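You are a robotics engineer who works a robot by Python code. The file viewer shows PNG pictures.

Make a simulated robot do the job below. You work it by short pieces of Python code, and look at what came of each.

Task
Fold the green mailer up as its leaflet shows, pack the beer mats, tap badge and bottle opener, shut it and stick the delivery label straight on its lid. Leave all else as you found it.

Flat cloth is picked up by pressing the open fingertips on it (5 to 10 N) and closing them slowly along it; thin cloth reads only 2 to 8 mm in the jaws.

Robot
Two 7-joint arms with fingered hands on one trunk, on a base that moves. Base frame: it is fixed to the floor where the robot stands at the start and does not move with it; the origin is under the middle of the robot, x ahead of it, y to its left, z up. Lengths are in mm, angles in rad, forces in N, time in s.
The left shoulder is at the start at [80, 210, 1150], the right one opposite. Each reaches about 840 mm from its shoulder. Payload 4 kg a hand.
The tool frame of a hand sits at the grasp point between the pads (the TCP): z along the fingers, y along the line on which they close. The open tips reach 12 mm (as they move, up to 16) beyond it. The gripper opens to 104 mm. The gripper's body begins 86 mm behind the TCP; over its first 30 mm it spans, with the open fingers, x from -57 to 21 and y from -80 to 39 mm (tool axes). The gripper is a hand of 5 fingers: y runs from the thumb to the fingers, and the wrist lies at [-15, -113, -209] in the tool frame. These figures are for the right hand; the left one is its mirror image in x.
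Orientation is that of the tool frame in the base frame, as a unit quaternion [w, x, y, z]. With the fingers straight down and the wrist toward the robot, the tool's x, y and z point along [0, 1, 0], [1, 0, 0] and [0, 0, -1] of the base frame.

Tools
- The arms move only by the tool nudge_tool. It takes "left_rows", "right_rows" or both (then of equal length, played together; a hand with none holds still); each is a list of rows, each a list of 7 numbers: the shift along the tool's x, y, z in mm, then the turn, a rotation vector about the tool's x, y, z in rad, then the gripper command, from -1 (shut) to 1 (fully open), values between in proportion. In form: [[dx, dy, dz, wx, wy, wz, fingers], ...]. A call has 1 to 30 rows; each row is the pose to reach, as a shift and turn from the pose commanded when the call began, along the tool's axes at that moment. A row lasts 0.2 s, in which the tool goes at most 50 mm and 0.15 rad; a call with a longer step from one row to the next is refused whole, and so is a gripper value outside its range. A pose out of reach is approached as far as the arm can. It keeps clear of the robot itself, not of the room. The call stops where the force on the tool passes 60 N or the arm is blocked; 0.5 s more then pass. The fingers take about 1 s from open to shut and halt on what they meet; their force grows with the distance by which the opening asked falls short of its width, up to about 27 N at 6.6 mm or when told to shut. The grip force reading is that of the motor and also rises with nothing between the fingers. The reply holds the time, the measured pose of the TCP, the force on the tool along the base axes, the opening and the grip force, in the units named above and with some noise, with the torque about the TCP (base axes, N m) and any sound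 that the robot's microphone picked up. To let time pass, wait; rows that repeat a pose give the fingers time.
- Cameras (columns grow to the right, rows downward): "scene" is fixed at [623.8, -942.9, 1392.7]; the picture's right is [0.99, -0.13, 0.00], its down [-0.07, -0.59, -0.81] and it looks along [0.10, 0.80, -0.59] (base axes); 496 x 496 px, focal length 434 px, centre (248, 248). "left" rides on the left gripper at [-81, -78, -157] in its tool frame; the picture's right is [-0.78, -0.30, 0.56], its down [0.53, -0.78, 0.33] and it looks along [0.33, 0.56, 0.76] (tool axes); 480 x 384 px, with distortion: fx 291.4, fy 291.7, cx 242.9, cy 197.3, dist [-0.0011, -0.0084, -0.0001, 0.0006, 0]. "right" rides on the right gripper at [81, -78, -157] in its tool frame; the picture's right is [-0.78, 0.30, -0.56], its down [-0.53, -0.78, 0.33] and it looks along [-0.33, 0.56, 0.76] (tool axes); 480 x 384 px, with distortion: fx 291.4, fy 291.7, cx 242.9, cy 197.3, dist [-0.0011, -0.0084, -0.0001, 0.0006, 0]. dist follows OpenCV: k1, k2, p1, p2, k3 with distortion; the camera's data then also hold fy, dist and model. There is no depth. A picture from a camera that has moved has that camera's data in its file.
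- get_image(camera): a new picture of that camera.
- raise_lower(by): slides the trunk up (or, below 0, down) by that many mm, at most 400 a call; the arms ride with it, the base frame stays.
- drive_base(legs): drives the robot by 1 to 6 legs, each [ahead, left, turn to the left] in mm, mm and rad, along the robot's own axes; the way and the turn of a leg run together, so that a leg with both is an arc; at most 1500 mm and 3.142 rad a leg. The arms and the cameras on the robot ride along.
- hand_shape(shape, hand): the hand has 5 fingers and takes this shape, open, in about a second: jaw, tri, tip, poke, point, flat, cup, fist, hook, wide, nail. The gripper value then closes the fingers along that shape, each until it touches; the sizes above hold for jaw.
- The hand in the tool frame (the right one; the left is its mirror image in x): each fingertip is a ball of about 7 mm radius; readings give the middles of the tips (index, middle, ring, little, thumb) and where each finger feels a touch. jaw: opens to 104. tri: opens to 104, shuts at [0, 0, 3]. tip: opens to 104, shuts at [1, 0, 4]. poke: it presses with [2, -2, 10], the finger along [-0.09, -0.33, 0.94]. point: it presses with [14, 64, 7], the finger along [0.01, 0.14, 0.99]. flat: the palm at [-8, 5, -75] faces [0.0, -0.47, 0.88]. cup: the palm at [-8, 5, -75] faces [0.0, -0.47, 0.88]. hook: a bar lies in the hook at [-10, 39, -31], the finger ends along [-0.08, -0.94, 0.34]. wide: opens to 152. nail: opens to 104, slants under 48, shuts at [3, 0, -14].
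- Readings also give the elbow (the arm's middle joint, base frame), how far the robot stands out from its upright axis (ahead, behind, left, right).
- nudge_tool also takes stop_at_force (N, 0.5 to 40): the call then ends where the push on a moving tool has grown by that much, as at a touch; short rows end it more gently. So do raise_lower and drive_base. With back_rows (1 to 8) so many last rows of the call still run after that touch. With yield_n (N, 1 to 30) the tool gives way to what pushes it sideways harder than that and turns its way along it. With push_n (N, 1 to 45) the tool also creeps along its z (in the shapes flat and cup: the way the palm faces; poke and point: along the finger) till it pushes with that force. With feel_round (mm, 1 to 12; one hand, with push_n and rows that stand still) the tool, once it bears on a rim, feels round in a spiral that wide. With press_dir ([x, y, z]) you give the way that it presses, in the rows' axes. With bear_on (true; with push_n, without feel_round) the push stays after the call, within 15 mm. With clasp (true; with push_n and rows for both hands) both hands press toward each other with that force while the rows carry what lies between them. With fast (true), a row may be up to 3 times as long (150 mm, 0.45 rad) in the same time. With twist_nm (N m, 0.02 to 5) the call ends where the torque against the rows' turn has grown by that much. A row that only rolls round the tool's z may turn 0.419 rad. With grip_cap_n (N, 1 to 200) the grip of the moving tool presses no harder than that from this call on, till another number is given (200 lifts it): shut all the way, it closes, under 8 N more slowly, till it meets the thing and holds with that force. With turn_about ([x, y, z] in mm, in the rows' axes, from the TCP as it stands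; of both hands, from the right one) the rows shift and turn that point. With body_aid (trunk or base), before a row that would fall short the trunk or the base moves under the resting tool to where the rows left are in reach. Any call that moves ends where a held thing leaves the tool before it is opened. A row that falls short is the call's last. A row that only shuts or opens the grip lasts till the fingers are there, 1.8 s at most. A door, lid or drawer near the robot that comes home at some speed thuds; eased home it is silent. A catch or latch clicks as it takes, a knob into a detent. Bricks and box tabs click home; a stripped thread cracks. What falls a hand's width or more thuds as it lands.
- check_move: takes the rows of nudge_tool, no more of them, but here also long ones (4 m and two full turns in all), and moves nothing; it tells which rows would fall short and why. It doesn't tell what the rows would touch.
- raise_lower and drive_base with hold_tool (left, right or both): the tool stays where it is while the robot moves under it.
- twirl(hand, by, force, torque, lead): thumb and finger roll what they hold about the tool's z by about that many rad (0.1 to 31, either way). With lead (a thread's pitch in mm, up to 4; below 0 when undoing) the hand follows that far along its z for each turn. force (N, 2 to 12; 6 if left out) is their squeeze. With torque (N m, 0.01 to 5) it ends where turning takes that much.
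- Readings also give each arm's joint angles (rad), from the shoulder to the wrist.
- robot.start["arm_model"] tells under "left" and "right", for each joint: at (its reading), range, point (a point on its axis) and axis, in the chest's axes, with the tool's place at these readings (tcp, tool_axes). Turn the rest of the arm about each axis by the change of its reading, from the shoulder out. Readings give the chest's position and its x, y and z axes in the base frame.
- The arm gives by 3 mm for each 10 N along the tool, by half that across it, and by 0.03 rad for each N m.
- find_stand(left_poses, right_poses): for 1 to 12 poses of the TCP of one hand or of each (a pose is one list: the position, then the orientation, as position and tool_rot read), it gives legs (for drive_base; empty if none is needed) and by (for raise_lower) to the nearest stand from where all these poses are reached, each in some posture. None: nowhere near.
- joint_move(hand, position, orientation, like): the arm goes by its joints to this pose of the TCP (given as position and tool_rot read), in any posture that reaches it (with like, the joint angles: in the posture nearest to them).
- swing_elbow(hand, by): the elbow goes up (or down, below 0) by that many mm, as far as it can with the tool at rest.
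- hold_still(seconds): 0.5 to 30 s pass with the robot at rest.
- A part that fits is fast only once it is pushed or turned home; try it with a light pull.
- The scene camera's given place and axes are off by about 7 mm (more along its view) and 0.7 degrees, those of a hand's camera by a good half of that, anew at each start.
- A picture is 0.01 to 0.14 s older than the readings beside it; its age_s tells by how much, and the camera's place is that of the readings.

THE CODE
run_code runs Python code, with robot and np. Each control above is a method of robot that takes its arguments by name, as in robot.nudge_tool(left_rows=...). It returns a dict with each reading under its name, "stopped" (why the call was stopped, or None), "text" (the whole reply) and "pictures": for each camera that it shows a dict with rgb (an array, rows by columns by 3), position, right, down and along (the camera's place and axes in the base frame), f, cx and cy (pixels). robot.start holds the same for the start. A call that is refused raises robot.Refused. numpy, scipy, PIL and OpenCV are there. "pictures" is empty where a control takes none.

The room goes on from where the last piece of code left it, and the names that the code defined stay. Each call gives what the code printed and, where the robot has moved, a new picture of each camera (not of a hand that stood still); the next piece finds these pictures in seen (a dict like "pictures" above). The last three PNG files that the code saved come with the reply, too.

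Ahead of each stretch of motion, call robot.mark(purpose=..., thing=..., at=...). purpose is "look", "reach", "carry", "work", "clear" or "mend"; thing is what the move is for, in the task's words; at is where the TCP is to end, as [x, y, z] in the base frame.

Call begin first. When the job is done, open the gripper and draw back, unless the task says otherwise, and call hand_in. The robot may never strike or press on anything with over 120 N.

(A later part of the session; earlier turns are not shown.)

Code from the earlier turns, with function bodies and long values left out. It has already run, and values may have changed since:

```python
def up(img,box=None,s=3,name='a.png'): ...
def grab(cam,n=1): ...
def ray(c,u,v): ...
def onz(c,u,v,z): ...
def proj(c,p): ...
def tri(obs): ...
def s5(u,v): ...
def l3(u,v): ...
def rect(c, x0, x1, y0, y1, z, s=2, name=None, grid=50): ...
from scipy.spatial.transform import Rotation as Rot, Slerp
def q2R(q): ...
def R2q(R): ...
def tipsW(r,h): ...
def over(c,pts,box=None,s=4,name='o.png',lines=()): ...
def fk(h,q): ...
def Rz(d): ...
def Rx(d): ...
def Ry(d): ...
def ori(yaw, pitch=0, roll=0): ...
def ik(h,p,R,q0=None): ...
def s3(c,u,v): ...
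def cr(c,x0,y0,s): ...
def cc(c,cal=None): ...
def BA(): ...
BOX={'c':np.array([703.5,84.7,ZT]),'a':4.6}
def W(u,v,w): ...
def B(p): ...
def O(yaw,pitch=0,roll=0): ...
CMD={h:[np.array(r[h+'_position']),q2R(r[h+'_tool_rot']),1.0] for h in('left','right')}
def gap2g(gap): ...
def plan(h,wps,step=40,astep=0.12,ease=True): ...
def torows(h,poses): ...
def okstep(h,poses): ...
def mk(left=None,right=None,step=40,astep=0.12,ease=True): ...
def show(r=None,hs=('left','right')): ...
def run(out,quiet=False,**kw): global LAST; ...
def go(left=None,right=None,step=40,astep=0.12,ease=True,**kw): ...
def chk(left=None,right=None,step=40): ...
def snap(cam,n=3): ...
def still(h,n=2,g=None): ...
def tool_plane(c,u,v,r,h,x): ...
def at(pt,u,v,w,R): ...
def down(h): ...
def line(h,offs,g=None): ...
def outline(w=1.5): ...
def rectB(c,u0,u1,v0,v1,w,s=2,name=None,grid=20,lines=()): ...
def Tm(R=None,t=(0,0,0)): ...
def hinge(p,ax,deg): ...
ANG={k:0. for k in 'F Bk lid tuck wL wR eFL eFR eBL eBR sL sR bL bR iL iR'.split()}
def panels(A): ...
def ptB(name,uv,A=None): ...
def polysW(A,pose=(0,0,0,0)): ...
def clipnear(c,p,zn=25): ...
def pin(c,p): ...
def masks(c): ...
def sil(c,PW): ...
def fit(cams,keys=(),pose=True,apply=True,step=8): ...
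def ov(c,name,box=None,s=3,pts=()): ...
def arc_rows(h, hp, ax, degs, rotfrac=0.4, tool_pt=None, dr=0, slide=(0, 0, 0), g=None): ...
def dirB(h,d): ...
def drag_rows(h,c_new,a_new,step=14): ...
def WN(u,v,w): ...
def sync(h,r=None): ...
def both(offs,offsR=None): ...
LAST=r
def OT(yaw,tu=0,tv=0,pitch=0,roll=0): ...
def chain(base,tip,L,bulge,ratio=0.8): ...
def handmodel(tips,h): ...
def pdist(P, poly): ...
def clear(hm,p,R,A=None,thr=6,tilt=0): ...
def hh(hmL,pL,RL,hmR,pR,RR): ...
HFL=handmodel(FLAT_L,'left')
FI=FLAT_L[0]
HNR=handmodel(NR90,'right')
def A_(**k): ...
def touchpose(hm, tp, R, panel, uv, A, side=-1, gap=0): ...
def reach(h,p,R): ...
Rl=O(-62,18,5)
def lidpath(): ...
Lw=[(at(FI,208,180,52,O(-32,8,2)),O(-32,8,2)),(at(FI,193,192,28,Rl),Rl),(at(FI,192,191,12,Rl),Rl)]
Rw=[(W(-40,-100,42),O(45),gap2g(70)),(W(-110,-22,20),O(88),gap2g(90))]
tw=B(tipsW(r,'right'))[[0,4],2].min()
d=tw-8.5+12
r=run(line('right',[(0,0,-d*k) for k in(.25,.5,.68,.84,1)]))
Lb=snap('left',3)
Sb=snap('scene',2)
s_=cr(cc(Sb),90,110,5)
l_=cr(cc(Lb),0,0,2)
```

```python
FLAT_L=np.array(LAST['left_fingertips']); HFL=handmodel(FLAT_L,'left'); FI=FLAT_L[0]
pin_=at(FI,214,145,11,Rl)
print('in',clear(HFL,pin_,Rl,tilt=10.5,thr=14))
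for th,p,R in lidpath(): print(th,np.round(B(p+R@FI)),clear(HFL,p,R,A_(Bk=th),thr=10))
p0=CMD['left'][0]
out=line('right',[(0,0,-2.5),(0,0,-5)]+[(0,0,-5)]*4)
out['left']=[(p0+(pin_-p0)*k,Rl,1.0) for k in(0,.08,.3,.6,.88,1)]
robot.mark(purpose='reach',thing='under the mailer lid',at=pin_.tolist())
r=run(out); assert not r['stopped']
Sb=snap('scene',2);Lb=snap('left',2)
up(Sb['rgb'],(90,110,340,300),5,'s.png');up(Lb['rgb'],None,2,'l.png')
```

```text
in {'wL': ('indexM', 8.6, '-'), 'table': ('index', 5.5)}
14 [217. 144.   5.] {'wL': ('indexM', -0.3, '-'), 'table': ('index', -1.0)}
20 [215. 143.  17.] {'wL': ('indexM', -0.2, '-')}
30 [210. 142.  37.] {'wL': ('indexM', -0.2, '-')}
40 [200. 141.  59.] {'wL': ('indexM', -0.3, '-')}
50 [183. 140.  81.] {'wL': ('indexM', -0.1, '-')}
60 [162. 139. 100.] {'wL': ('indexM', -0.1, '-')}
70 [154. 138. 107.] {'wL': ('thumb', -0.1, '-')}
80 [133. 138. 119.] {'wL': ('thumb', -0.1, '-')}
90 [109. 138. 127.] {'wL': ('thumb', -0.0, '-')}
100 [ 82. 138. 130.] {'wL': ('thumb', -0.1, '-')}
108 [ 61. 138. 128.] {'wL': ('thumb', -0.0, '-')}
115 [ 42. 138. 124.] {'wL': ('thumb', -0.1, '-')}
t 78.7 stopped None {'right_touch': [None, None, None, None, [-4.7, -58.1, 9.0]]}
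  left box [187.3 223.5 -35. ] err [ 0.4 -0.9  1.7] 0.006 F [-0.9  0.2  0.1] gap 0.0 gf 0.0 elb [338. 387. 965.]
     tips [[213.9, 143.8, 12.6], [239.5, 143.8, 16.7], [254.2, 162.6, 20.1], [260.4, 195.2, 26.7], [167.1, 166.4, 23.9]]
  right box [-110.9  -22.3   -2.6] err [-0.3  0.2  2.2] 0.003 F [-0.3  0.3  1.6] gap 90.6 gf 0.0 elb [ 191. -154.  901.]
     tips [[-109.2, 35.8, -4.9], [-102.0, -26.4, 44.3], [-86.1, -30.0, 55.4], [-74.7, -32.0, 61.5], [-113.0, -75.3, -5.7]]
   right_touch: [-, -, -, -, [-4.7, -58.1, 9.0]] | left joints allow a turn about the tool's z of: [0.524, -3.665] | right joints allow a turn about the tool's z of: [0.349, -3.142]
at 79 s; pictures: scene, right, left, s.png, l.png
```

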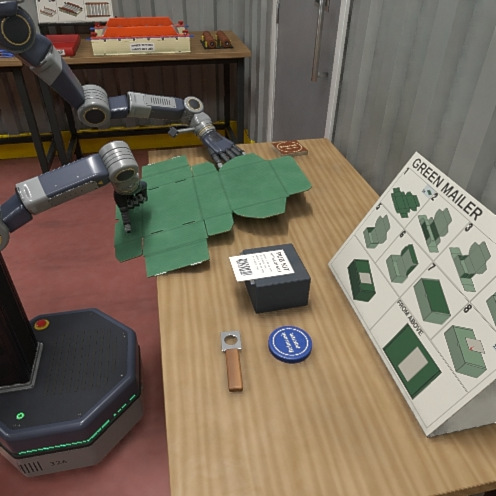

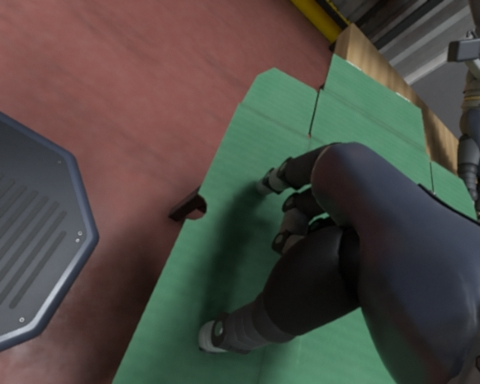

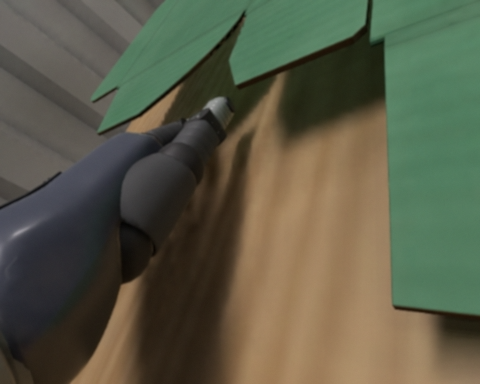

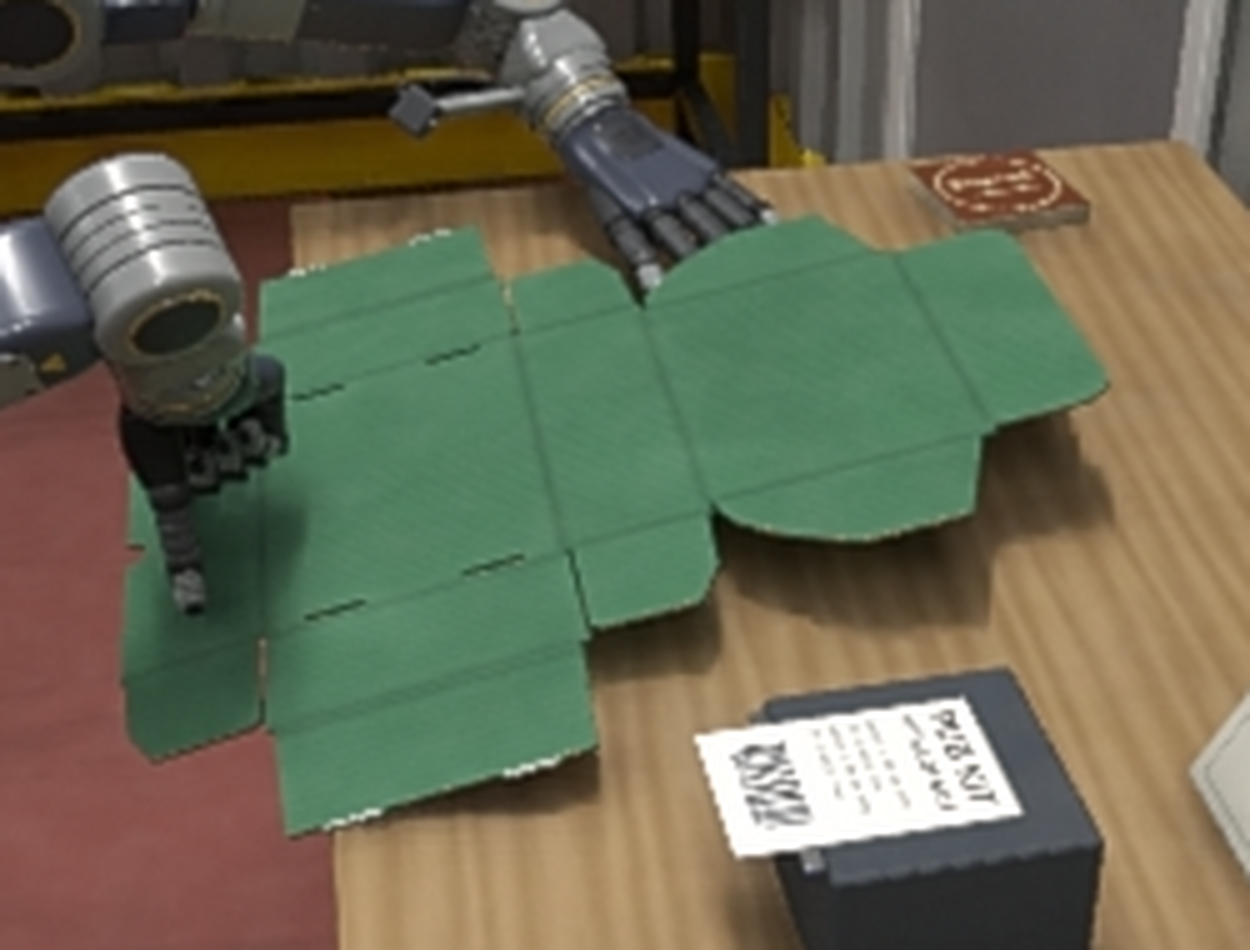

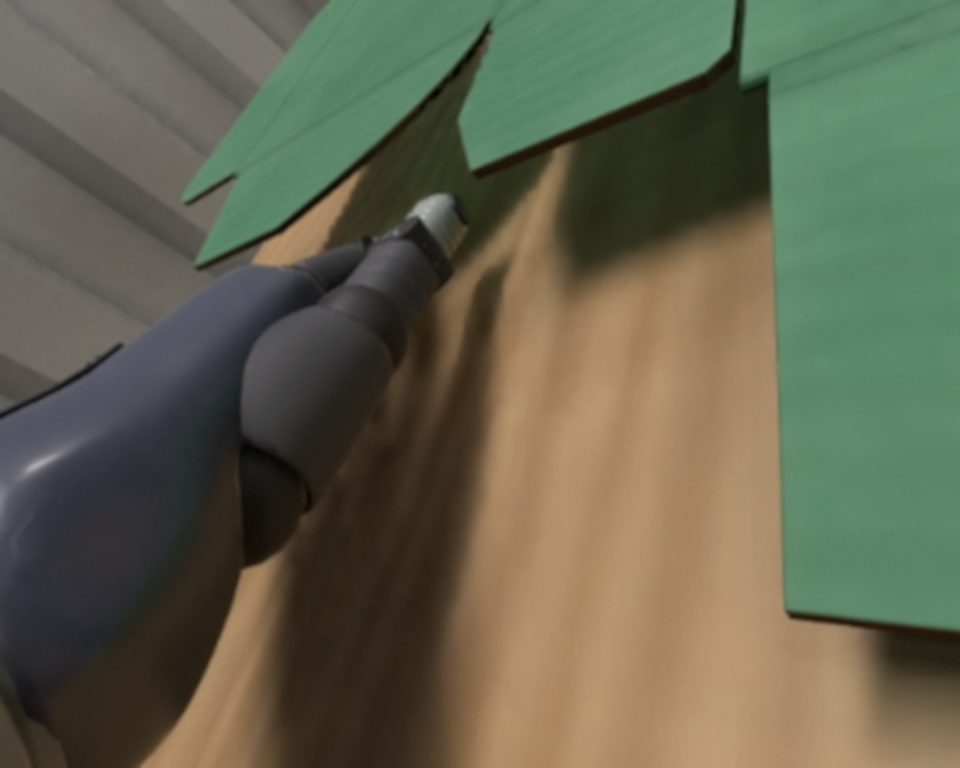

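```python
sync('right')
Rhold=OT(88,24)
Rw=[(W(-106,-20,20),None,None),(W(-60,-10,30),OT(88,12),None),(W(-14,-2,19),Rhold,None)]
robot.mark(purpose='reach',thing='mailer base',at=W(-14,-2,10).tolist())
r=go(right=Rw,step=24,quiet=True); assert not r['stopped'],r['stopped']
robot.mark(purpose='work',thing='hold the mailer base down',at=W(-14,-2,10).tolist())
r=run(still('right',7),push_n=22,bear_on=True,press_dir=down('right'))
Lb=snap('left',3);Rb=snap('right',3);Sb=snap('scene',2)
ANG['Bk']=12; fit([Sb,Rb,Lb],['Bk','lid','wL'],step=5);print(BOX)
ov(Sb,'s.png',(90,110,340,300),5)
FT=FLAT_L[4]
def lidpath(tmax=112):
    LP=[]
    for th in [18,24,32,40,48,56,64,72,80,88,96,104,109,tmax]:
        f=min((th-14)/55,1); R=O(-62-24*f,18-8*f,5-5*f); A=A_(Bk=th,lid=0,wL=0)
        uv=(np.interp(th,[14,30,60,80,100],[167,175,190,180,140]),np.interp(th,[14,30,60,80,100],[166,160,130,98,98]))
        best=None
        T=panels(A)['Bk'][0]; n=-T[:3,2]; q0=ptB('Bk',uv,A)
        for d in np.arange(40,0,-1.):
            p=at(FT,*(q0+n*d),R); c=clear(HFL,p,R,A,thr=0)
            if any(k in c for k in('wL','lid','Bk','eBL')): break
        LP.append((th,p,R))
    return LP
LP=lidpath()
for th,p,R in LP: print(th,np.round(B(p+R@FT)),clear(HFL,p,R,A_(Bk=th,lid=0,wL=0),thr=8),reach('left',p,R)[:2],clear(HNR,CMD['right'][0],Rhold,A_(Bk=th,lid=0),thr=10).keys())
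```

```text
resync right [ -0.5   1.7 -10.1]
t 82.3 stopped None {'left_touch': [None, [7.4, 88.3, -45.8], None, None, None], 'right_touch': [[2.4, 58.9, 8.6], None, None, None, [-0.5, -60.4, 8.5]]}
  left box [185.  224.  -36.4] err [-2.  -0.6  0.3] 0.005 F [-0.4  0.  -1. ] gap 0.0 gf 0.1 elb [338. 384. 960.]
     tips [[212.0, 144.3, 10.9], [236.7, 145.9, 13.9], [252.2, 163.3, 18.5], [258.3, 195.9, 25.1], [166.1, 167.2, 21.4]]
  right box [-14.4  -0.3   8.9] err [-1.9 -0.4  6.9] 0.0 F [-2.9 -1.3 24.4] gap 88.6 gf 0.0 elb [ 222. -177.  900.]
     tips [[-10.5, 52.9, 5.9], [-25.5, -4.4, 55.3], [-15.4, -8.0, 69.3], [-7.2, -9.2, 81.1], [-13.2, -54.1, 7.7]]
   left_mean force: [0.21, 0.76, -1.46] | left_touch: [-, [7.4, 88.3, -45.8], -, -, -] | right_mean force: [-2.61, 0.19, 15.97] | right_still pressing with: 22 | right_touch: [[2.4, 58.9, 8.6], -, -, -, [-0.5, -60.4, 8.5]] | right joints allow a turn about the tool's z of: [0.524, -3.84]
fit 32727 -> 21211 pose [ 2.8 -4.3 -1.4] {'Bk': np.float64(9.9), 'lid': np.float64(1.2), 'wL': np.float64(10.7)}
{'c': array([558.27281016,  79.74468163, 782.        ]), 'a': np.float64(3.7517043354811648)}
18 [166. 165.  24.] {'wL': ('indexM', -0.1, '-'), 'table': ('index', 6.3)} (0, np.float64(0.53)) dict_keys(['base', 'table'])
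24 [166. 162.  33.] {'wL': ('indexM', -0.0, '-')} (0, np.float64(0.5)) dict_keys(['base', 'table'])
32 [164. 158.  47.] {'wL': ('indexP', -0.9, '-')} (0, np.float64(0.48)) dict_keys(['base', 'table'])
40 [162. 150.  59.] {'wL': ('thumb', -0.6, '-')} (0, np.float64(0.45)) dict_keys(['base', 'table'])
48 [158. 142.  71.] {'wL': ('thumb', -0.7, '-')} (0, np.float64(0.43)) dict_keys(['base', 'table'])
56 [151. 134.  84.] {'wL': ('thumbM', -0.7, '-')} (0, np.float64(0.46)) dict_keys(['base', 'table'])
64 [136. 124.  95.] {'wL': ('thumbM', -0.5, '-')} (0, np.float64(0.54)) dict_keys(['base', 'table'])
72 [120. 111.  99.] {'lid': ('thumb', 0.6, '-'), 'wL': ('thumbB', -0.8, '-')} (0, np.float64(0.61)) dict_keys(['base', 'table'])
80 [104.  98. 100.] {'lid': ('thumb', -0.8, '-'), 'wL': ('thumb', -0.0, '-')} (0, np.float64(0.64)) dict_keys(['base', 'table'])
88 [89. 98. 87.] {'Bk': ('thumb', 5.4, '-'), 'lid': ('thumb', -0.8, '-'), 'wL': ('thumb', 0.5, '-')} (0, np.float64(0.66)) dict_keys(['base', 'table'])
96 [79. 98. 72.] {'Bk': ('thumb', -0.8, '-'), 'lid': ('thumb', 0.1, '-'), 'wL': ('thumb', 1.1, '-'), 'eBL': ('thumb', 3.3, '-')} (0, np.float64(0.66)) dict_keys(['base', 'table'])
104 [70. 98. 63.] {'Bk': ('thumb', -0.8, '-'), 'lid': ('thumb', 4.6, '-'), 'wL': ('thumb', 5.3, '-'), 'eBL': ('thumb', 3.4, '-')} (0, np.float64(0.67)) dict_keys(['base', 'table'])
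109 [65. 98. 62.] {'Bk': ('thumb', -0.8, '-'), 'lid': ('thumb', 4.9, '-'), 'wL': ('thumb', 5.6, '-'), 'eBL': ('thumb', 3.9, '-')} (0, np.float64(0.67)) dict_keys(['base', 'table'])
112 [62. 98. 62.] {'Bk': ('thumb', -0.8, '-'), 'lid': ('thumb', 5.1, '-'), 'wL': ('thumb', 5.8, '-'), 'eBL': ('thumb', 4.2, '-')} (0, np.float64(0.66)) dict_keys(['base', 'table'])
at 82 s; pictures: scene, right, s.png
```

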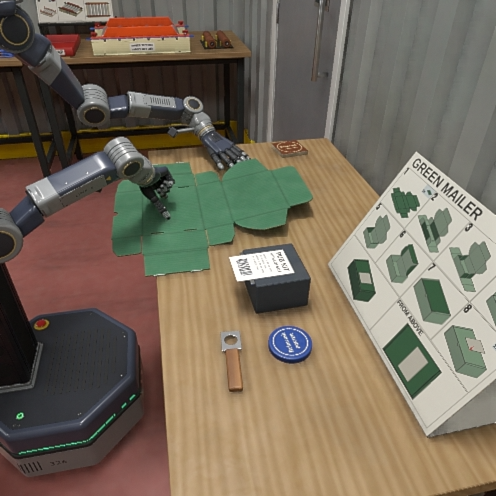

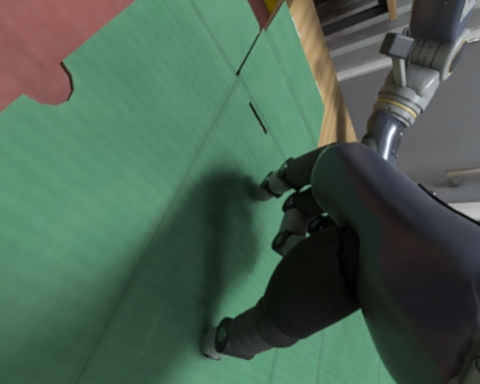

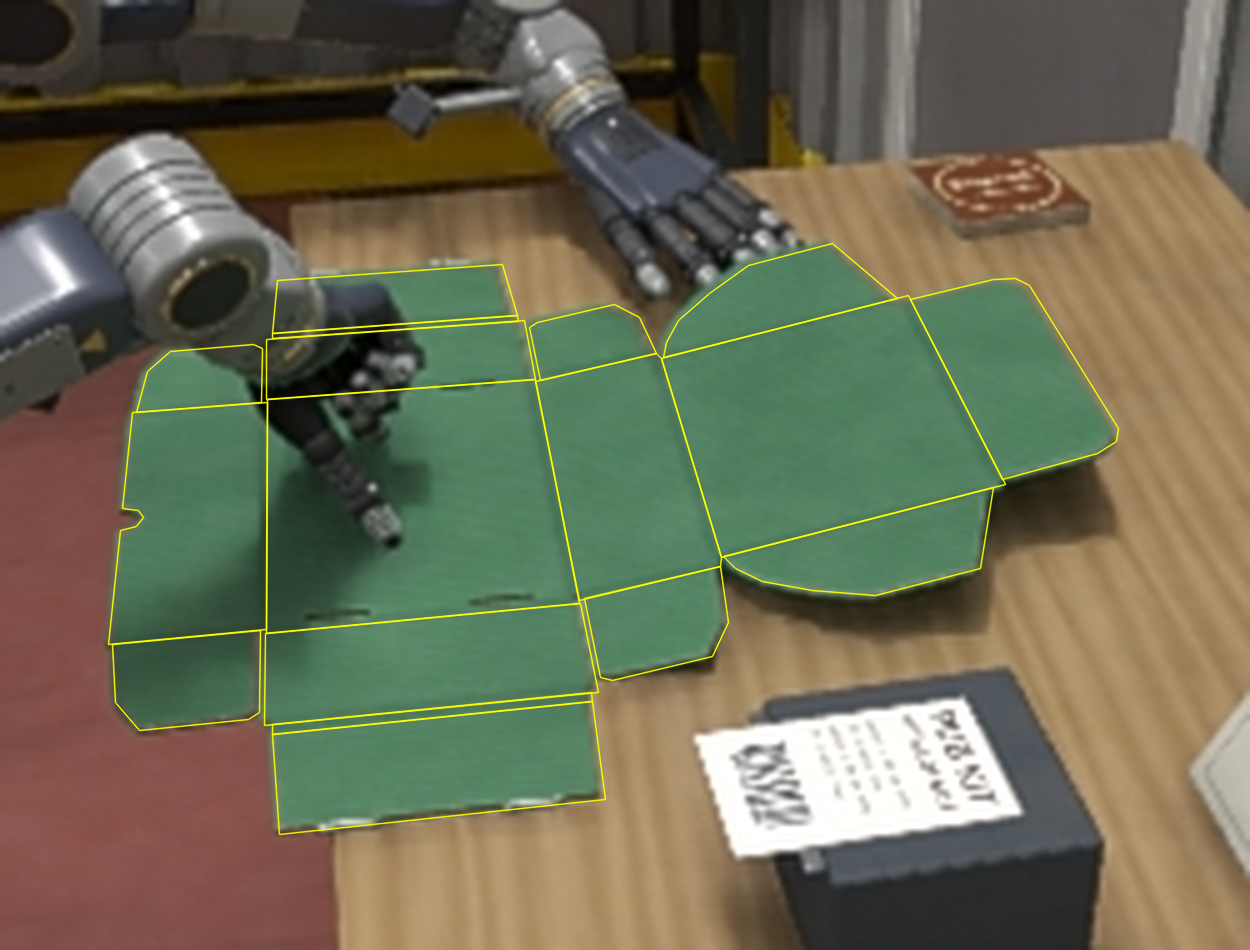

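```python
FAX=np.array([0,0.77,0.64]);FAX/=np.linalg.norm(FAX)
def OF(yaw,pitch,pron,h='left'): return O(yaw,pitch)@Rot.from_rotvec(FAX*np.radians(pron)*(-1 if h=='left' else 1)).as_matrix()
print('pron test',B(at(FI,0,0,0,OF(-62,18,20))+OF(-62,18,20)@FT),B(at(FI,0,0,0,OF(-62,18,0))+OF(-62,18,0)@FT))
def solve_on(hm,tp,R,panel,uv,A,keys,side=-1,d0=45):
    T=panels(A)[panel][0]; n=side*T[:3,2]; q0=ptB(panel,uv,A)
    for d in np.arange(d0,-12,-1.):
        p=at(tp,*(q0+n*d),R); c=clear(hm,p,R,A,thr=0)
        if any(k in c for k in keys): break
    return p,d
tab=[(14,-62,22,14,167,166),(19,-61,26,24,171,158),(25,-61,28,30,183,135),(32,-62,28,32,188,115),(42,-66,26,30,186,102),(54,-72,22,24,180,98),(66,-78,18,16,172,96),(78,-83,14,8,160,96),(88,-86,12,4,148,96),(98,-87,10,0,140,96),(106,-87,10,0,140,96),(112,-87,10,0,140,96)]
LP=[]
for th,yaw,pt_,pr,bu,bv in tab:
    A=A_(Bk=th,lid=0,wL=10 if th<30 else 3); R=OF(yaw,pt_,pr)
    p,d=solve_on(HFL,FT,R,'Bk',(bu,bv),A,('wL','lid','Bk','eBL')); LP.append((th,p,R))
    print(th,d,np.round(B(p+R@FT)),clear(HFL,p,R,A,thr=6),reach('left',p,R)[:2])
```

```text
pron test [-43.01877848  21.08210489  23.04885142] [-45.39292999  24.02611608  13.73126553]
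14 -11.0 [162. 166.  32.] {'wL': ('indexM', 1.7, '-'), 'table': ('little', 1.3)} (0, np.float64(0.34))
19 -11.0 [162. 158.  41.] {'wL': ('indexM', 5.1, '-'), 'table': ('little', -4.6)} (0, np.float64(0.31))
25 5.0 [175. 135.  40.] {'wL': ('thumb', -0.2, '-'), 'table': ('littleM', -9.0)} (0, np.float64(0.13))
32 13.0 [178. 115.  48.] {'lid': ('thumb', 5.0, '-'), 'wL': ('thumbM', -0.6, '-'), 'table': ('little', -7.7)} (0, np.float64(0.2))
42 17.0 [169. 102.  60.] {'lid': ('thumb', 5.4, '-'), 'wL': ('thumbM', -0.1, '-'), 'table': ('little', 5.9)} (0, np.float64(0.33))
54 17.0 [151.  98.  73.] {'lid': ('thumb', 5.2, '-'), 'wL': ('thumbM', -0.9, '-')} (0, np.float64(0.46))
66 14.0 [128.  96.  81.] {'lid': ('thumb', 3.0, '-'), 'wL': ('thumbB', -0.6, '-')} (0, np.float64(0.59))
78 9.0 [103.  96.  79.] {'Bk': ('thumb', 2.4, '-'), 'lid': ('thumb', -0.8, '-'), 'wL': ('thumb', -0.3, '-')} (0, np.float64(0.64))
88 9.0 [88. 96. 71.] {'Bk': ('thumb', -0.8, '-'), 'lid': ('thumb', 0.1, '-'), 'wL': ('thumb', 0.9, '-'), 'eBL': ('thumb', 2.2, '-')} (0, np.float64(0.65))
98 9.0 [77. 96. 64.] {'Bk': ('thumb', -0.8, '-'), 'lid': ('thumb', 4.3, '-'), 'wL': ('thumb', 5.3, '-'), 'eBL': ('thumb', 3.2, '-')} (0, np.float64(0.66))
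106 9.0 [68. 96. 63.] {'Bk': ('thumb', -0.8, '-'), 'lid': ('thumb', 4.9, '-'), 'wL': ('thumb', 5.8, '-'), 'eBL': ('thumb', 4.0, '-')} (0, np.float64(0.66))
112 9.0 [62. 96. 62.] {'Bk': ('thumb', -0.8, '-'), 'lid': ('thumb', 5.3, '-'), 'eBL': ('thumb', 4.5, '-')} (0, np.float64(0.67))
at 82 s; pictures: none, as the robot has not moved
```

```python
def OF(yaw,pitch,pron,h='left'): return O(yaw,pitch)@Rot.from_rotvec(FAX*np.radians(pron)*(1 if h=='left' else -1)).as_matrix()
tab=[(14,-63,19,14,167,166),(19,-64,21,22,171,158),(25,-65,24,27,183,135),(32,-66,25,29,188,115),(42,-69,24,27,186,102),(54,-74,21,22,180,98),(66,-79,18,15,172,96),(78,-83,14,8,160,96),(88,-86,12,4,148,96),(98,-87,10,0,140,96),(106,-87,10,0,140,96),(112,-87,10,0,140,96)]
LP=[]
for th,yaw,pt_,pr,bu,bv in tab:
    A=A_(Bk=th,lid=0,wL=10 if th<30 else 3); R=OF(yaw,pt_,pr)
    p,d=solve_on(HFL,FT,R,'Bk',(bu,bv),A,('wL','lid','Bk','eBL')); LP.append((th,p,R))
    print(th,d,np.round(B(p+R@FT)),np.round(B(p+R@FI)),clear(HFL,p,R,A,thr=8),reach('left',p,R)[:2])
print(Rot.from_matrix(LP[0][2]@CMD['left'][1].T).magnitude())
```

```text
14 2.0 [165. 166.  20.] [210. 138.  13.] {'wL': ('indexM', -0.8, '-'), 'table': ('index', 7.8)} (0, np.float64(0.48))
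19 11.0 [169. 158.  20.] [213. 127.  19.] {'wL': ('indexP', -0.3, '-')} (0, np.float64(0.47))
25 19.0 [181. 135.  28.] [223. 103.  31.] {'wL': ('indexP', -0.4, '-')} (0, np.float64(0.44))
32 33.0 [189. 115.  31.] [230.  81.  36.] {'wL': ('palm', -0.5, '-')} (0, np.float64(0.4))
42 37.0 [183. 102.  45.] [222.  67.  48.] {'wL': ('palm', -0.5, '-')} (0, np.float64(0.45))
54 26.0 [159.  98.  68.] [196.  60.  67.] {'wL': ('palm', -0.8, '-')} (0, np.float64(0.6))
66 15.0 [129.  96.  81.] [165.  57.  74.] {'lid': ('thumb', 4.4, '-'), 'wL': ('thumbB', -0.0, '-')} (0, np.float64(0.72))
78 9.0 [103.  96.  79.] [136.  57.  66.] {'Bk': ('thumb', 2.4, '-'), 'lid': ('thumb', -0.8, '-'), 'wL': ('thumb', -0.0, '-')} (0, np.float64(0.7))
88 9.0 [88. 96. 71.] [120.  56.  54.] {'Bk': ('thumb', -0.8, '-'), 'lid': ('thumb', 0.1, '-'), 'wL': ('thumb', 1.1, '-'), 'eBL': ('thumb', 2.8, '-')} (0, np.float64(0.67))
98 9.0 [77. 96. 64.] [108.  57.  44.] {'Bk': ('thumb', -0.8, '-'), 'lid': ('thumb', 4.3, '-'), 'wL': ('thumb', 5.3, '-'), 'eBL': ('thumb', 3.2, '-')} (0, np.float64(0.66))
106 9.0 [68. 96. 63.] [99. 57. 44.] {'Bk': ('thumb', -0.8, '-'), 'lid': ('thumb', 4.9, '-'), 'wL': ('thumb', 5.8, '-'), 'eBL': ('thumb', 4.0, '-')} (0, np.float64(0.66))
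112 9.0 [62. 96. 62.] [93. 57. 42.] {'Bk': ('thumb', -0.8, '-'), 'lid': ('thumb', 5.3, '-'), 'wL': ('thumb', 6.2, '-'), 'eBL': ('thumb', 4.5, '-')} (0, np.float64(0.67))
0.21509468715473623
at 82 s; pictures: none, as the robot has not moved
```

```python
tab=[(14,-63,20,14,167,166,2),(19,-64,24,21,171,158,10),(25,-65,28,25,183,135,14),(32,-66,31,26,188,115,16),(42,-69,31,24,186,102,16),(54,-74,26,20,180,98,14),(66,-79,20,14,172,96,11),(78,-83,14,8,160,96,9),(88,-86,12,4,148,96,9),(98,-87,10,0,140,96,9),(106,-87,10,0,140,96,9),(112,-87,10,0,140,96,9)]
LP=[]
for th,yaw,pt_,pr,bu,bv,d in tab:
    A=A_(Bk=th,lid=0,wL=12); R=OF(yaw,pt_,pr); n=-panels(A)['Bk'][0][:3,2]
    p=at(FT,*(ptB('Bk',(bu,bv),A)+n*d),R); LP.append((p,R,1.0))
    print(th,clear(HFL,p,R,A,thr=10),reach('left',p,R)[:2])
sync('left')
chk(LP)
```

```text
14 {'wL': ('indexM', 0.8, '-'), 'table': ('index', 8.6)} (0, np.float64(0.46))
19 {'wL': ('indexP', 1.7, '-')} (0, np.float64(0.41))
25 {'lid': ('indexM', 9.2, '-'), 'wL': ('indexP', -0.6, '-')} (0, np.float64(0.38))
32 {'lid': ('indexM', 4.6, '-'), 'wL': ('palm', -0.9, '-')} (0, np.float64(0.42))
42 {'lid': ('indexP', 4.0, '-'), 'wL': ('palm', 0.9, '-')} (0, np.float64(0.5))
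54 {'lid': ('thumb', 2.7, '-'), 'wL': ('palm', 1.5, '-')} (0, np.float64(0.62))
66 {'lid': ('thumb', 0.5, '-'), 'wL': ('thumb', 0.9, '-')} (0, np.float64(0.71))
78 {'Bk': ('thumb', 2.4, '-'), 'lid': ('thumb', -0.8, '-'), 'wL': ('thumb', 0.0, '-'), 'eBL': ('thumb', 9.3, '-')} (0, np.float64(0.7))
88 {'Bk': ('thumb', -0.8, '-'), 'lid': ('thumb', 0.1, '-'), 'wL': ('thumb', 1.1, '-'), 'eBL': ('thumb', 2.8, '-')} (0, np.float64(0.67))
98 {'Bk': ('thumb', -0.8, '-'), 'lid': ('thumb', 4.3, '-'), 'wL': ('thumb', 5.3, '-'), 'eBL': ('thumb', 3.2, '-')} (0, np.float64(0.66))
106 {'Bk': ('thumb', -0.8, '-'), 'lid': ('thumb', 4.9, '-'), 'wL': ('thumb', 5.9, '-'), 'eBL': ('thumb', 4.0, '-')} (0, np.float64(0.66))
112 {'Bk': ('thumb', -0.8, '-'), 'lid': ('thumb', 5.3, '-'), 'wL': ('thumb', 6.3, '-'), 'eBL': ('thumb', 4.5, '-')} (0, np.float64(0.67))
12 rows: every row is in reach
left fingertips at the last pose, as now bent (base frame): [[647.0, 143.0, 825.0], [672.0, 134.0, 825.0], [692.0, 144.0, 829.0], [712.0, 171.0, 836.0], [615.0, 180.0, 844.0]]
at 82 s; pictures: scene
```

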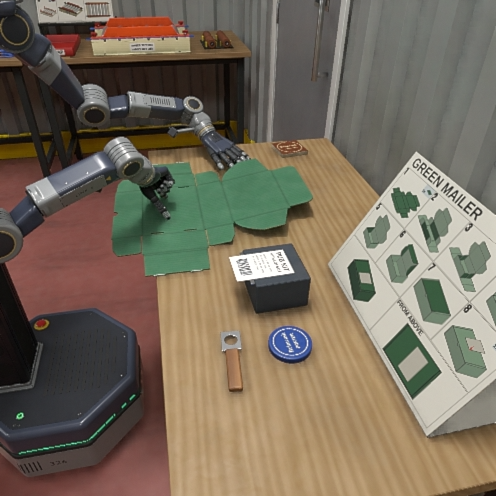

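```python
robot.mark(purpose='work',thing='fold the back wall up',at=LP[-1][0].tolist())
r=go(left=LP[:6],step=18,astep=0.09)
Lb=snap('left',2);Rb=snap('right',2);Sb=snap('scene',2)
ANG.update(Bk=50,lid=4,wL=10); fit([Sb,Rb,Lb],['Bk','lid','wL'],step=8);print(BOX)
ov(Sb,'s.png',(90,60,340,300),4)
```

```text
t 85.2 stopped None {'left_touch': [None, None, None, None, [-40.0, 51.0, -57.3]], 'right_touch': [[2.5, 57.2, 8.9], None, None, None, [2.1, -60.5, 9.3]]}
  left box [203.5 141.   26.6] err [1.4 0.3 1.2] 0.002 F [ 2.2  0.6 -0.8] gap 0.0 gf 0.1 elb [373. 368. 980.]
     tips [[187.6, 60.6, 80.0], [209.5, 53.8, 90.1], [228.8, 65.9, 96.8], [243.6, 95.1, 105.6], [152.7, 98.2, 76.3]]
  right box [-15.1   3.6   9.9] err [ 0.3 -0.2  7.9] 0.015 F [-0.1  1.  22.4] gap 92.5 gf 0.1 elb [ 228. -177.  899.]
     tips [[-13.1, 55.5, 6.6], [-26.2, -0.4, 56.3], [-16.0, -3.4, 70.4], [-7.7, -4.2, 82.2], [-12.8, -49.6, 7.2]]
   left_touch: [-, -, -, -, [-40.0, 51.0, -57.3]] | right_still pressing with: 22 | right_touch: [[2.5, 57.2, 8.9], -, -, -, [2.1, -60.5, 9.3]] | left joints allow a turn about the tool's z of: [1.047, -4.712]
fit 20638 -> 18613 pose [-0.2  2.1  0.1] {'Bk': np.float64(50.5), 'lid': np.float64(5.6), 'wL': np.float64(9.7)}
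{'c': array([557.98068034,  81.7876051 , 782.        ]), 'a': np.float64(3.8541508481227145)}
at 85 s; pictures: scene, right, left, s.png
```

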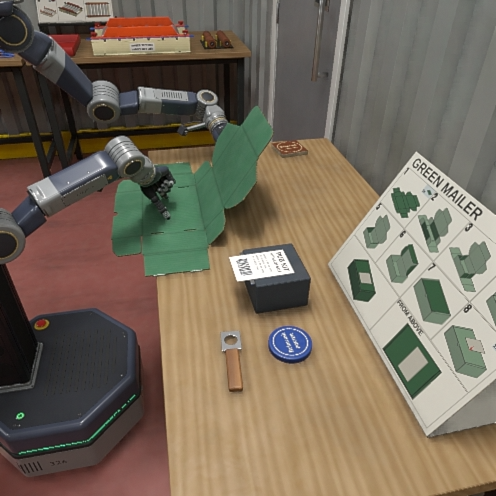

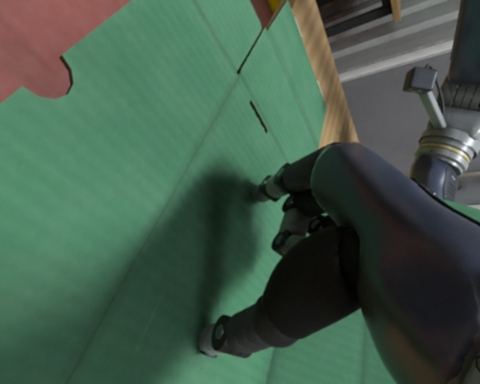

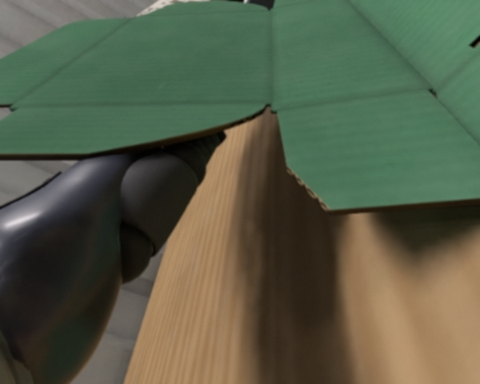

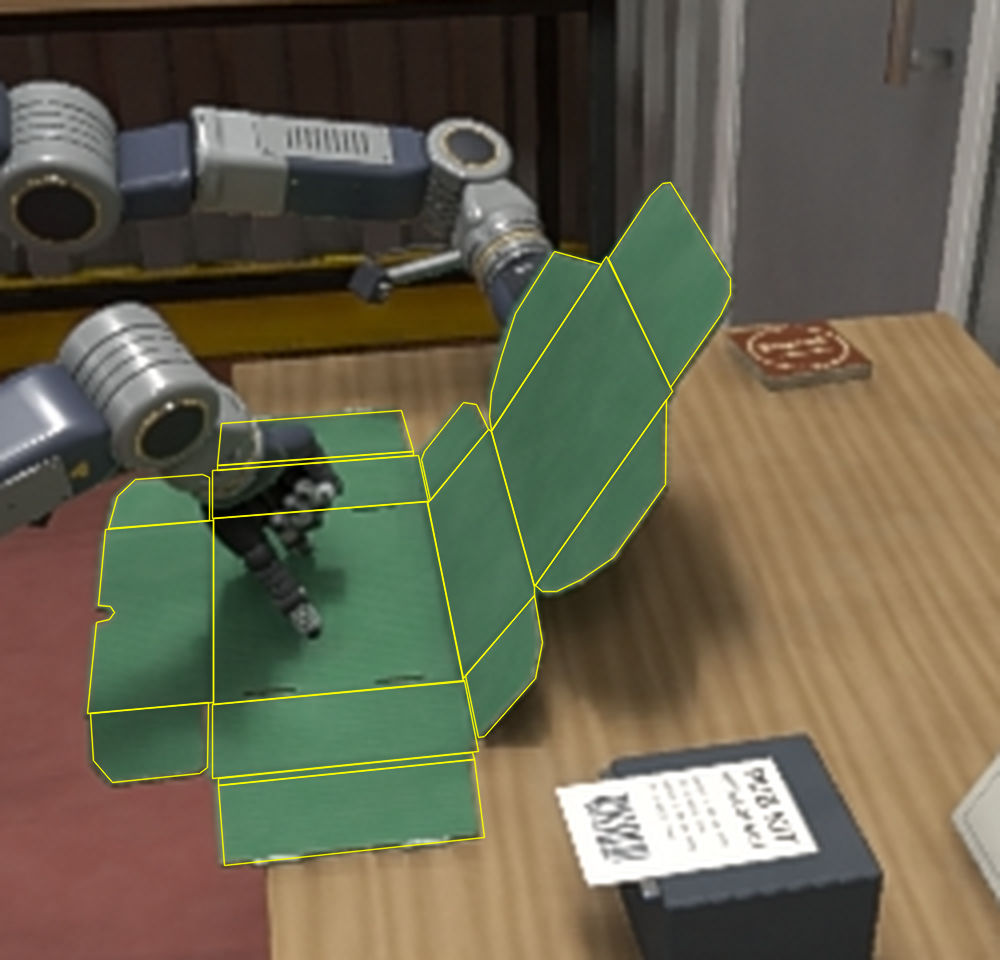

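```python
def bkpose(th,bu=140,bv=96,d=9,R=None):
    A=A_(Bk=th,lid=0); n=-panels(A)['Bk'][0][:3,2]; R=OF(-87,10,0) if R is None else R
    return (at(FT,*(ptB('Bk',(bu,bv),A)+n*d),R),R,1.0)
w=[bkpose(th,bu,bv,d,OF(yaw,pt_,pr)) for th,yaw,pt_,pr,bu,bv,d in tab[6:11]]
r=go(left=w,step=18,astep=0.09)
Lb=snap('left',2);Rb=snap('right',2);Sb=snap('scene',2)
ANG.update(Bk=104,lid=1,wL=4); fit([Sb,Rb,Lb],['Bk','lid','wL'],step=6)
r=go(left=[bkpose(90),bkpose(72)],step=14)
Lb=snap('left',2);Rb=snap('right',2);Sb=snap('scene',2)
ANG.update(Bk=86); fit([Sb,Rb,Lb],['Bk','lid','wL'],step=6);print(BOX)
ov(Sb,'s.png',(90,40,340,300),4);ov(Lb,'l.png',None,2)
```

```text
t 87.1 stopped None {'left_touch': [None, None, None, None, [-46.0, 58.9, -40.6]], 'right_touch': [[3.1, 57.6, 10.2], None, None, None, [3.1, -60.7, 9.0]]}
  left box [108.4 145.7   9.2] err [ 2.2 -0.5  2.5] 0.011 F [ 3.7 -0.7  0.8] gap 0.0 gf 0.0 elb [351. 383. 972.]
     tips [[103.3, 57.3, 46.1], [125.5, 46.3, 48.1], [147.3, 55.7, 49.3], [167.6, 81.5, 57.4], [73.0, 95.0, 65.6]]
  right box [-14.6   1.5  10.3] err [ 0.6 -0.3  8.3] 0.013 F [-0.7  2.  23.7] gap 89.8 gf 0.0 elb [ 227. -180.  898.]
     tips [[-12.5, 53.4, 7.0], [-25.8, -2.5, 56.7], [-15.5, -5.6, 70.8], [-7.3, -6.5, 82.6], [-13.4, -52.5, 7.6]]
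   left_touch: [-, -, -, -, [-46.0, 58.9, -40.6]] | right_still pressing with: 22 | right_touch: [[3.1, 57.6, 10.2], -, -, -, [3.1, -60.7, 9.0]] | left joints allow a turn about the tool's z of: [1.571, -3.491]
fit 19239 -> 18794 pose [-0.3 -0.6 -0. ] {'Bk': np.float64(103.4), 'lid': np.float64(2.6), 'wL': np.float64(4.0)}
t 89.4 stopped None {'left_touch': [None, None, None, None, [-49.3, 55.6, -52.3]], 'right_touch': [[2.7, 57.9, 10.0], None, None, None, [3.5, -60.9, 10.1]]}
  left box [143.5 145.4   1.4] err [ 0.6 -0.9  0.6] 0.004 F [ 0.2 -0.1  0.6] gap 0.0 gf 0.1 elb [386. 377. 993.]
     tips [[136.7, 56.4, 38.8], [159.7, 46.0, 40.6], [181.5, 55.2, 42.0], [202.0, 80.9, 50.1], [105.1, 95.8, 58.0]]
  right box [-14.2   2.2  10.3] err [ 0.7 -0.2  8.3] 0.013 F [ 1.3  0.8 22.5] gap 89.7 gf 0.1 elb [ 226. -182.  897.]
     tips [[-12.1, 54.1, 7.0], [-25.4, -1.8, 56.7], [-15.1, -4.9, 70.8], [-6.9, -5.8, 82.6], [-13.0, -51.8, 7.6]]
   left_touch: [-, -, -, -, [-49.3, 55.6, -52.3]] | right_still pressing with: 22 | right_touch: [[2.7, 57.9, 10.0], -, -, -, [3.5, -60.9, 10.1]] | left joints allow a turn about the tool's z of: [0.524, -3.84]
fit 50771 -> 17704 pose [-0.2  0.1 -0. ] {'Bk': np.float64(72.4), 'lid': np.float64(1.6), 'wL': np.float64(6.7)}
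{'c': array([557.50847967,  81.231936  , 782.        ]), 'a': np.float64(3.82849198725849)}
at 89 s; pictures: scene, left, s.png, l.png
```

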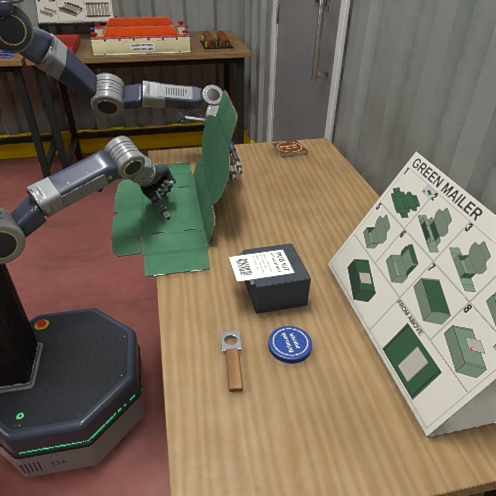

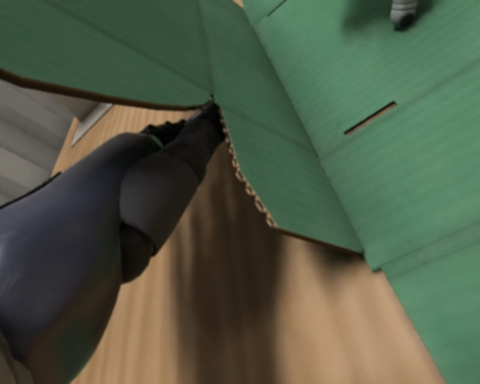

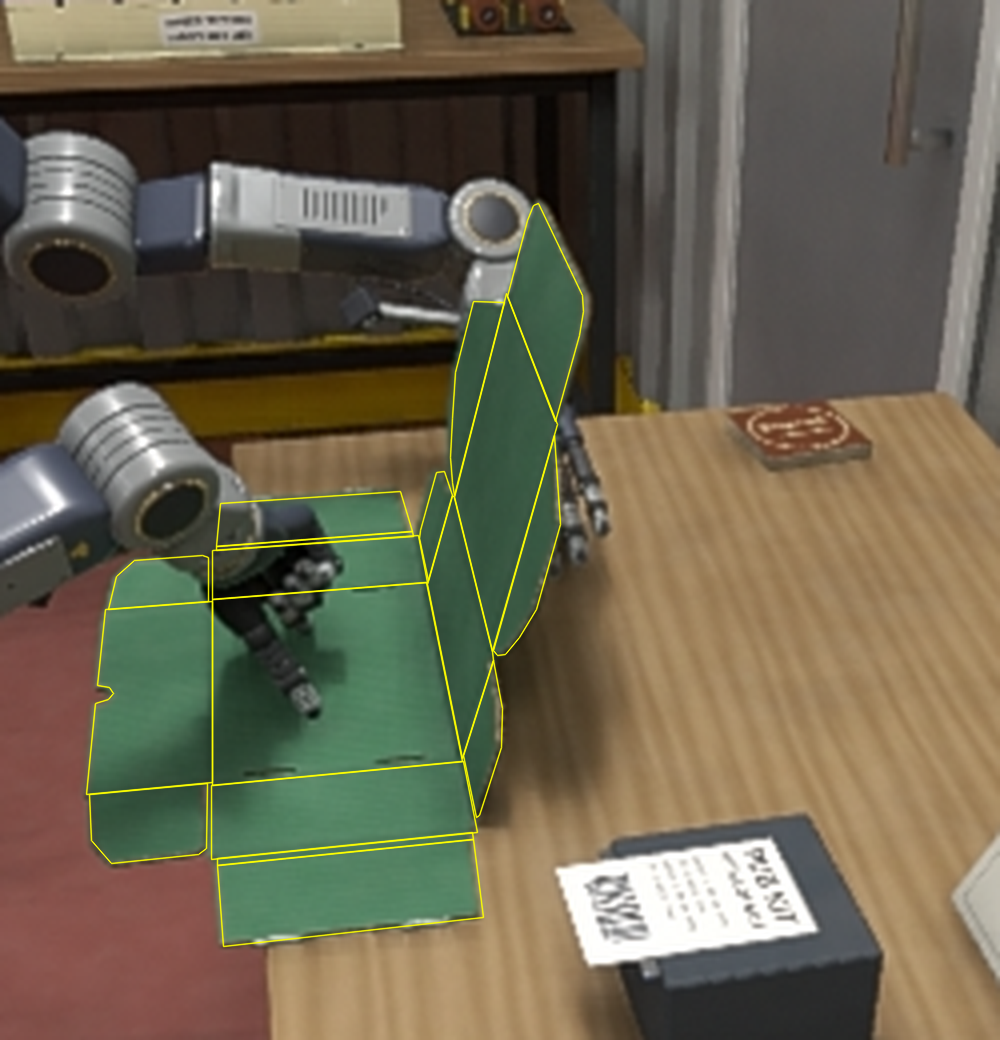

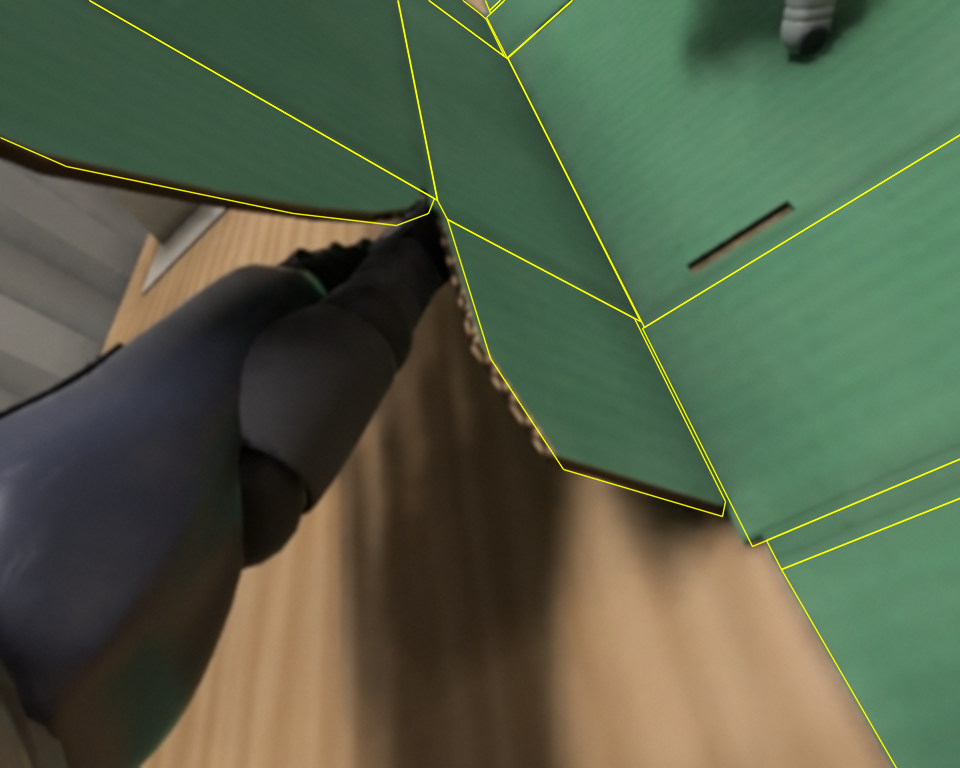

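```python
HNR=handmodel(LAST['right_fingertips'],'right'); pr_=np.array(LAST['right_position']); Rr_=q2R(LAST['right_tool_rot'])
for ld in (0,-5,-10): print(ld,clear(HNR,pr_,Rr_,A_(Bk=126,lid=ld),thr=5))
w=[bkpose(th,d=8) for th in(90,105,117,128)]
print(clear(HFL,w[-1][0],w[-1][1],A_(Bk=126,lid=-5),thr=8))
r=go(left=w,step=16)
Lb=snap('left',2);Rb=snap('right',2);Sb=snap('scene',2)
ANG.update(Bk=124,lid=-3); fit([Sb,Rb,Lb],['Bk','lid'],pose=False,step=6)
r=go(left=[bkpose(100),bkpose(76)],step=16)
Lb=snap('left',2);Rb=snap('right',2);Sb=snap('scene',2)
ANG.update(Bk=86,lid=0); fit([Sb,Rb,Lb],['Bk','lid','wL'],step=6);print(BOX)
ov(Sb,'s.png',(90,40,340,300),4)
```

```text
0 {'base': ('index', -1.1, '+'), 'lid': ('wrist', -21.2, '+'), 'tuck': ('wrist', -30.7, '+'), 'wR': ('wrist', -9.1, '+'), 'table': ('index', 1.5)}
-5 {'base': ('index', -1.1, '+'), 'lid': ('wrist', -8.3, '+'), 'tuck': ('wrist', -15.6, '+'), 'wR': ('wrist', -1.4, '+'), 'table': ('index', 1.5)}
-10 {'base': ('index', -1.1, '+'), 'lid': ('palm', 3.7, '+'), 'tuck': ('wrist', 0.2, '+'), 'table': ('index', 1.5)}
{'Bk': ('thumb', -4.0, '-'), 'lid': ('thumb', 3.6, '-'), 'wL': ('thumb', 4.8, '-'), 'eBL': ('thumb', 2.3, '-')}
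t 90.8 stopped None {'left_touch': [None, None, None, None, [-41.1, 61.0, -38.6]], 'right_touch': [[2.9, 57.0, 9.8], None, None, None, [3.9, -60.0, 8.8]]}
  left box [ 84.8 148.   -0.6] err [2.2 1.9 1.2] 0.008 F [4.5 0.9 1.7] gap 0.0 gf 0.1 elb [328. 383. 955.]
     tips [[78.4, 59.1, 36.8], [101.5, 48.7, 38.5], [123.3, 58.0, 39.8], [143.7, 83.8, 47.9], [54.5, 96.8, 56.4]]
  right box [-13.6   0.9  10.7] err [ 1.2 -1.4  8.7] 0.013 F [ 2.4  0.4 23.5] gap 91.2 gf 0.0 elb [ 226. -182.  897.]
     tips [[-11.5, 52.8, 7.4], [-24.7, -3.1, 57.1], [-14.5, -6.2, 71.2], [-6.3, -7.1, 83.0], [-12.7, -51.7, 7.9]]
   left_touch: [-, -, -, -, [-41.1, 61.0, -38.6]] | right_still pressing with: 22 | right_touch: [[2.9, 57.0, 9.8], -, -, -, [3.9, -60.0, 8.8]] | left joints allow a turn about the tool's z of: [1.745, -3.316]
fit 19377 -> 19014 pose [0 0 0] {'Bk': np.float64(122.5), 'lid': np.float64(-2.4)}
t 92.3 stopped None {'right_touch': [[2.3, 57.5, 10.1], None, None, None, [3.8, -59.3, 8.8]]}
  left box [140.6 146.    2. ] err [ 1.7 -0.2 -0.6] 0.005 F [-0.3  0.3  0.8] gap 0.0 gf 0.0 elb [384. 374. 991.]
     tips [[133.2, 57.0, 39.2], [156.1, 46.4, 41.0], [178.0, 55.6, 42.4], [198.6, 81.1, 50.6], [95.8, 99.1, 57.4]]
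  right box [-13.8   0.7  10.5] err [ 1.  -1.6  8.5] 0.013 F [ 1.1  0.3 22.7] gap 89.4 gf 0.0 elb [ 226. -182.  897.]
     tips [[-11.7, 52.6, 7.2], [-24.9, -3.3, 56.9], [-14.7, -6.4, 71.0], [-6.5, -7.3, 82.8], [-12.9, -51.9, 7.7]]
   right_still pressing with: 22 | right_touch: [[2.3, 57.5, 10.1], -, -, -, [3.8, -59.3, 8.8]] | left joints allow a turn about the tool's z of: [0.524, -4.014]
fit 34195 -> 17741 pose [-0.  -0.   0.1] {'Bk': np.float64(80.1), 'lid': np.float64(-4.5), 'wL': np.float64(10.6)}
{'c': array([557.50943717,  81.18558849, 782.        ]), 'a': np.float64(3.8956582131517328)}
at 93 s; pictures: scene, left, s.png
```

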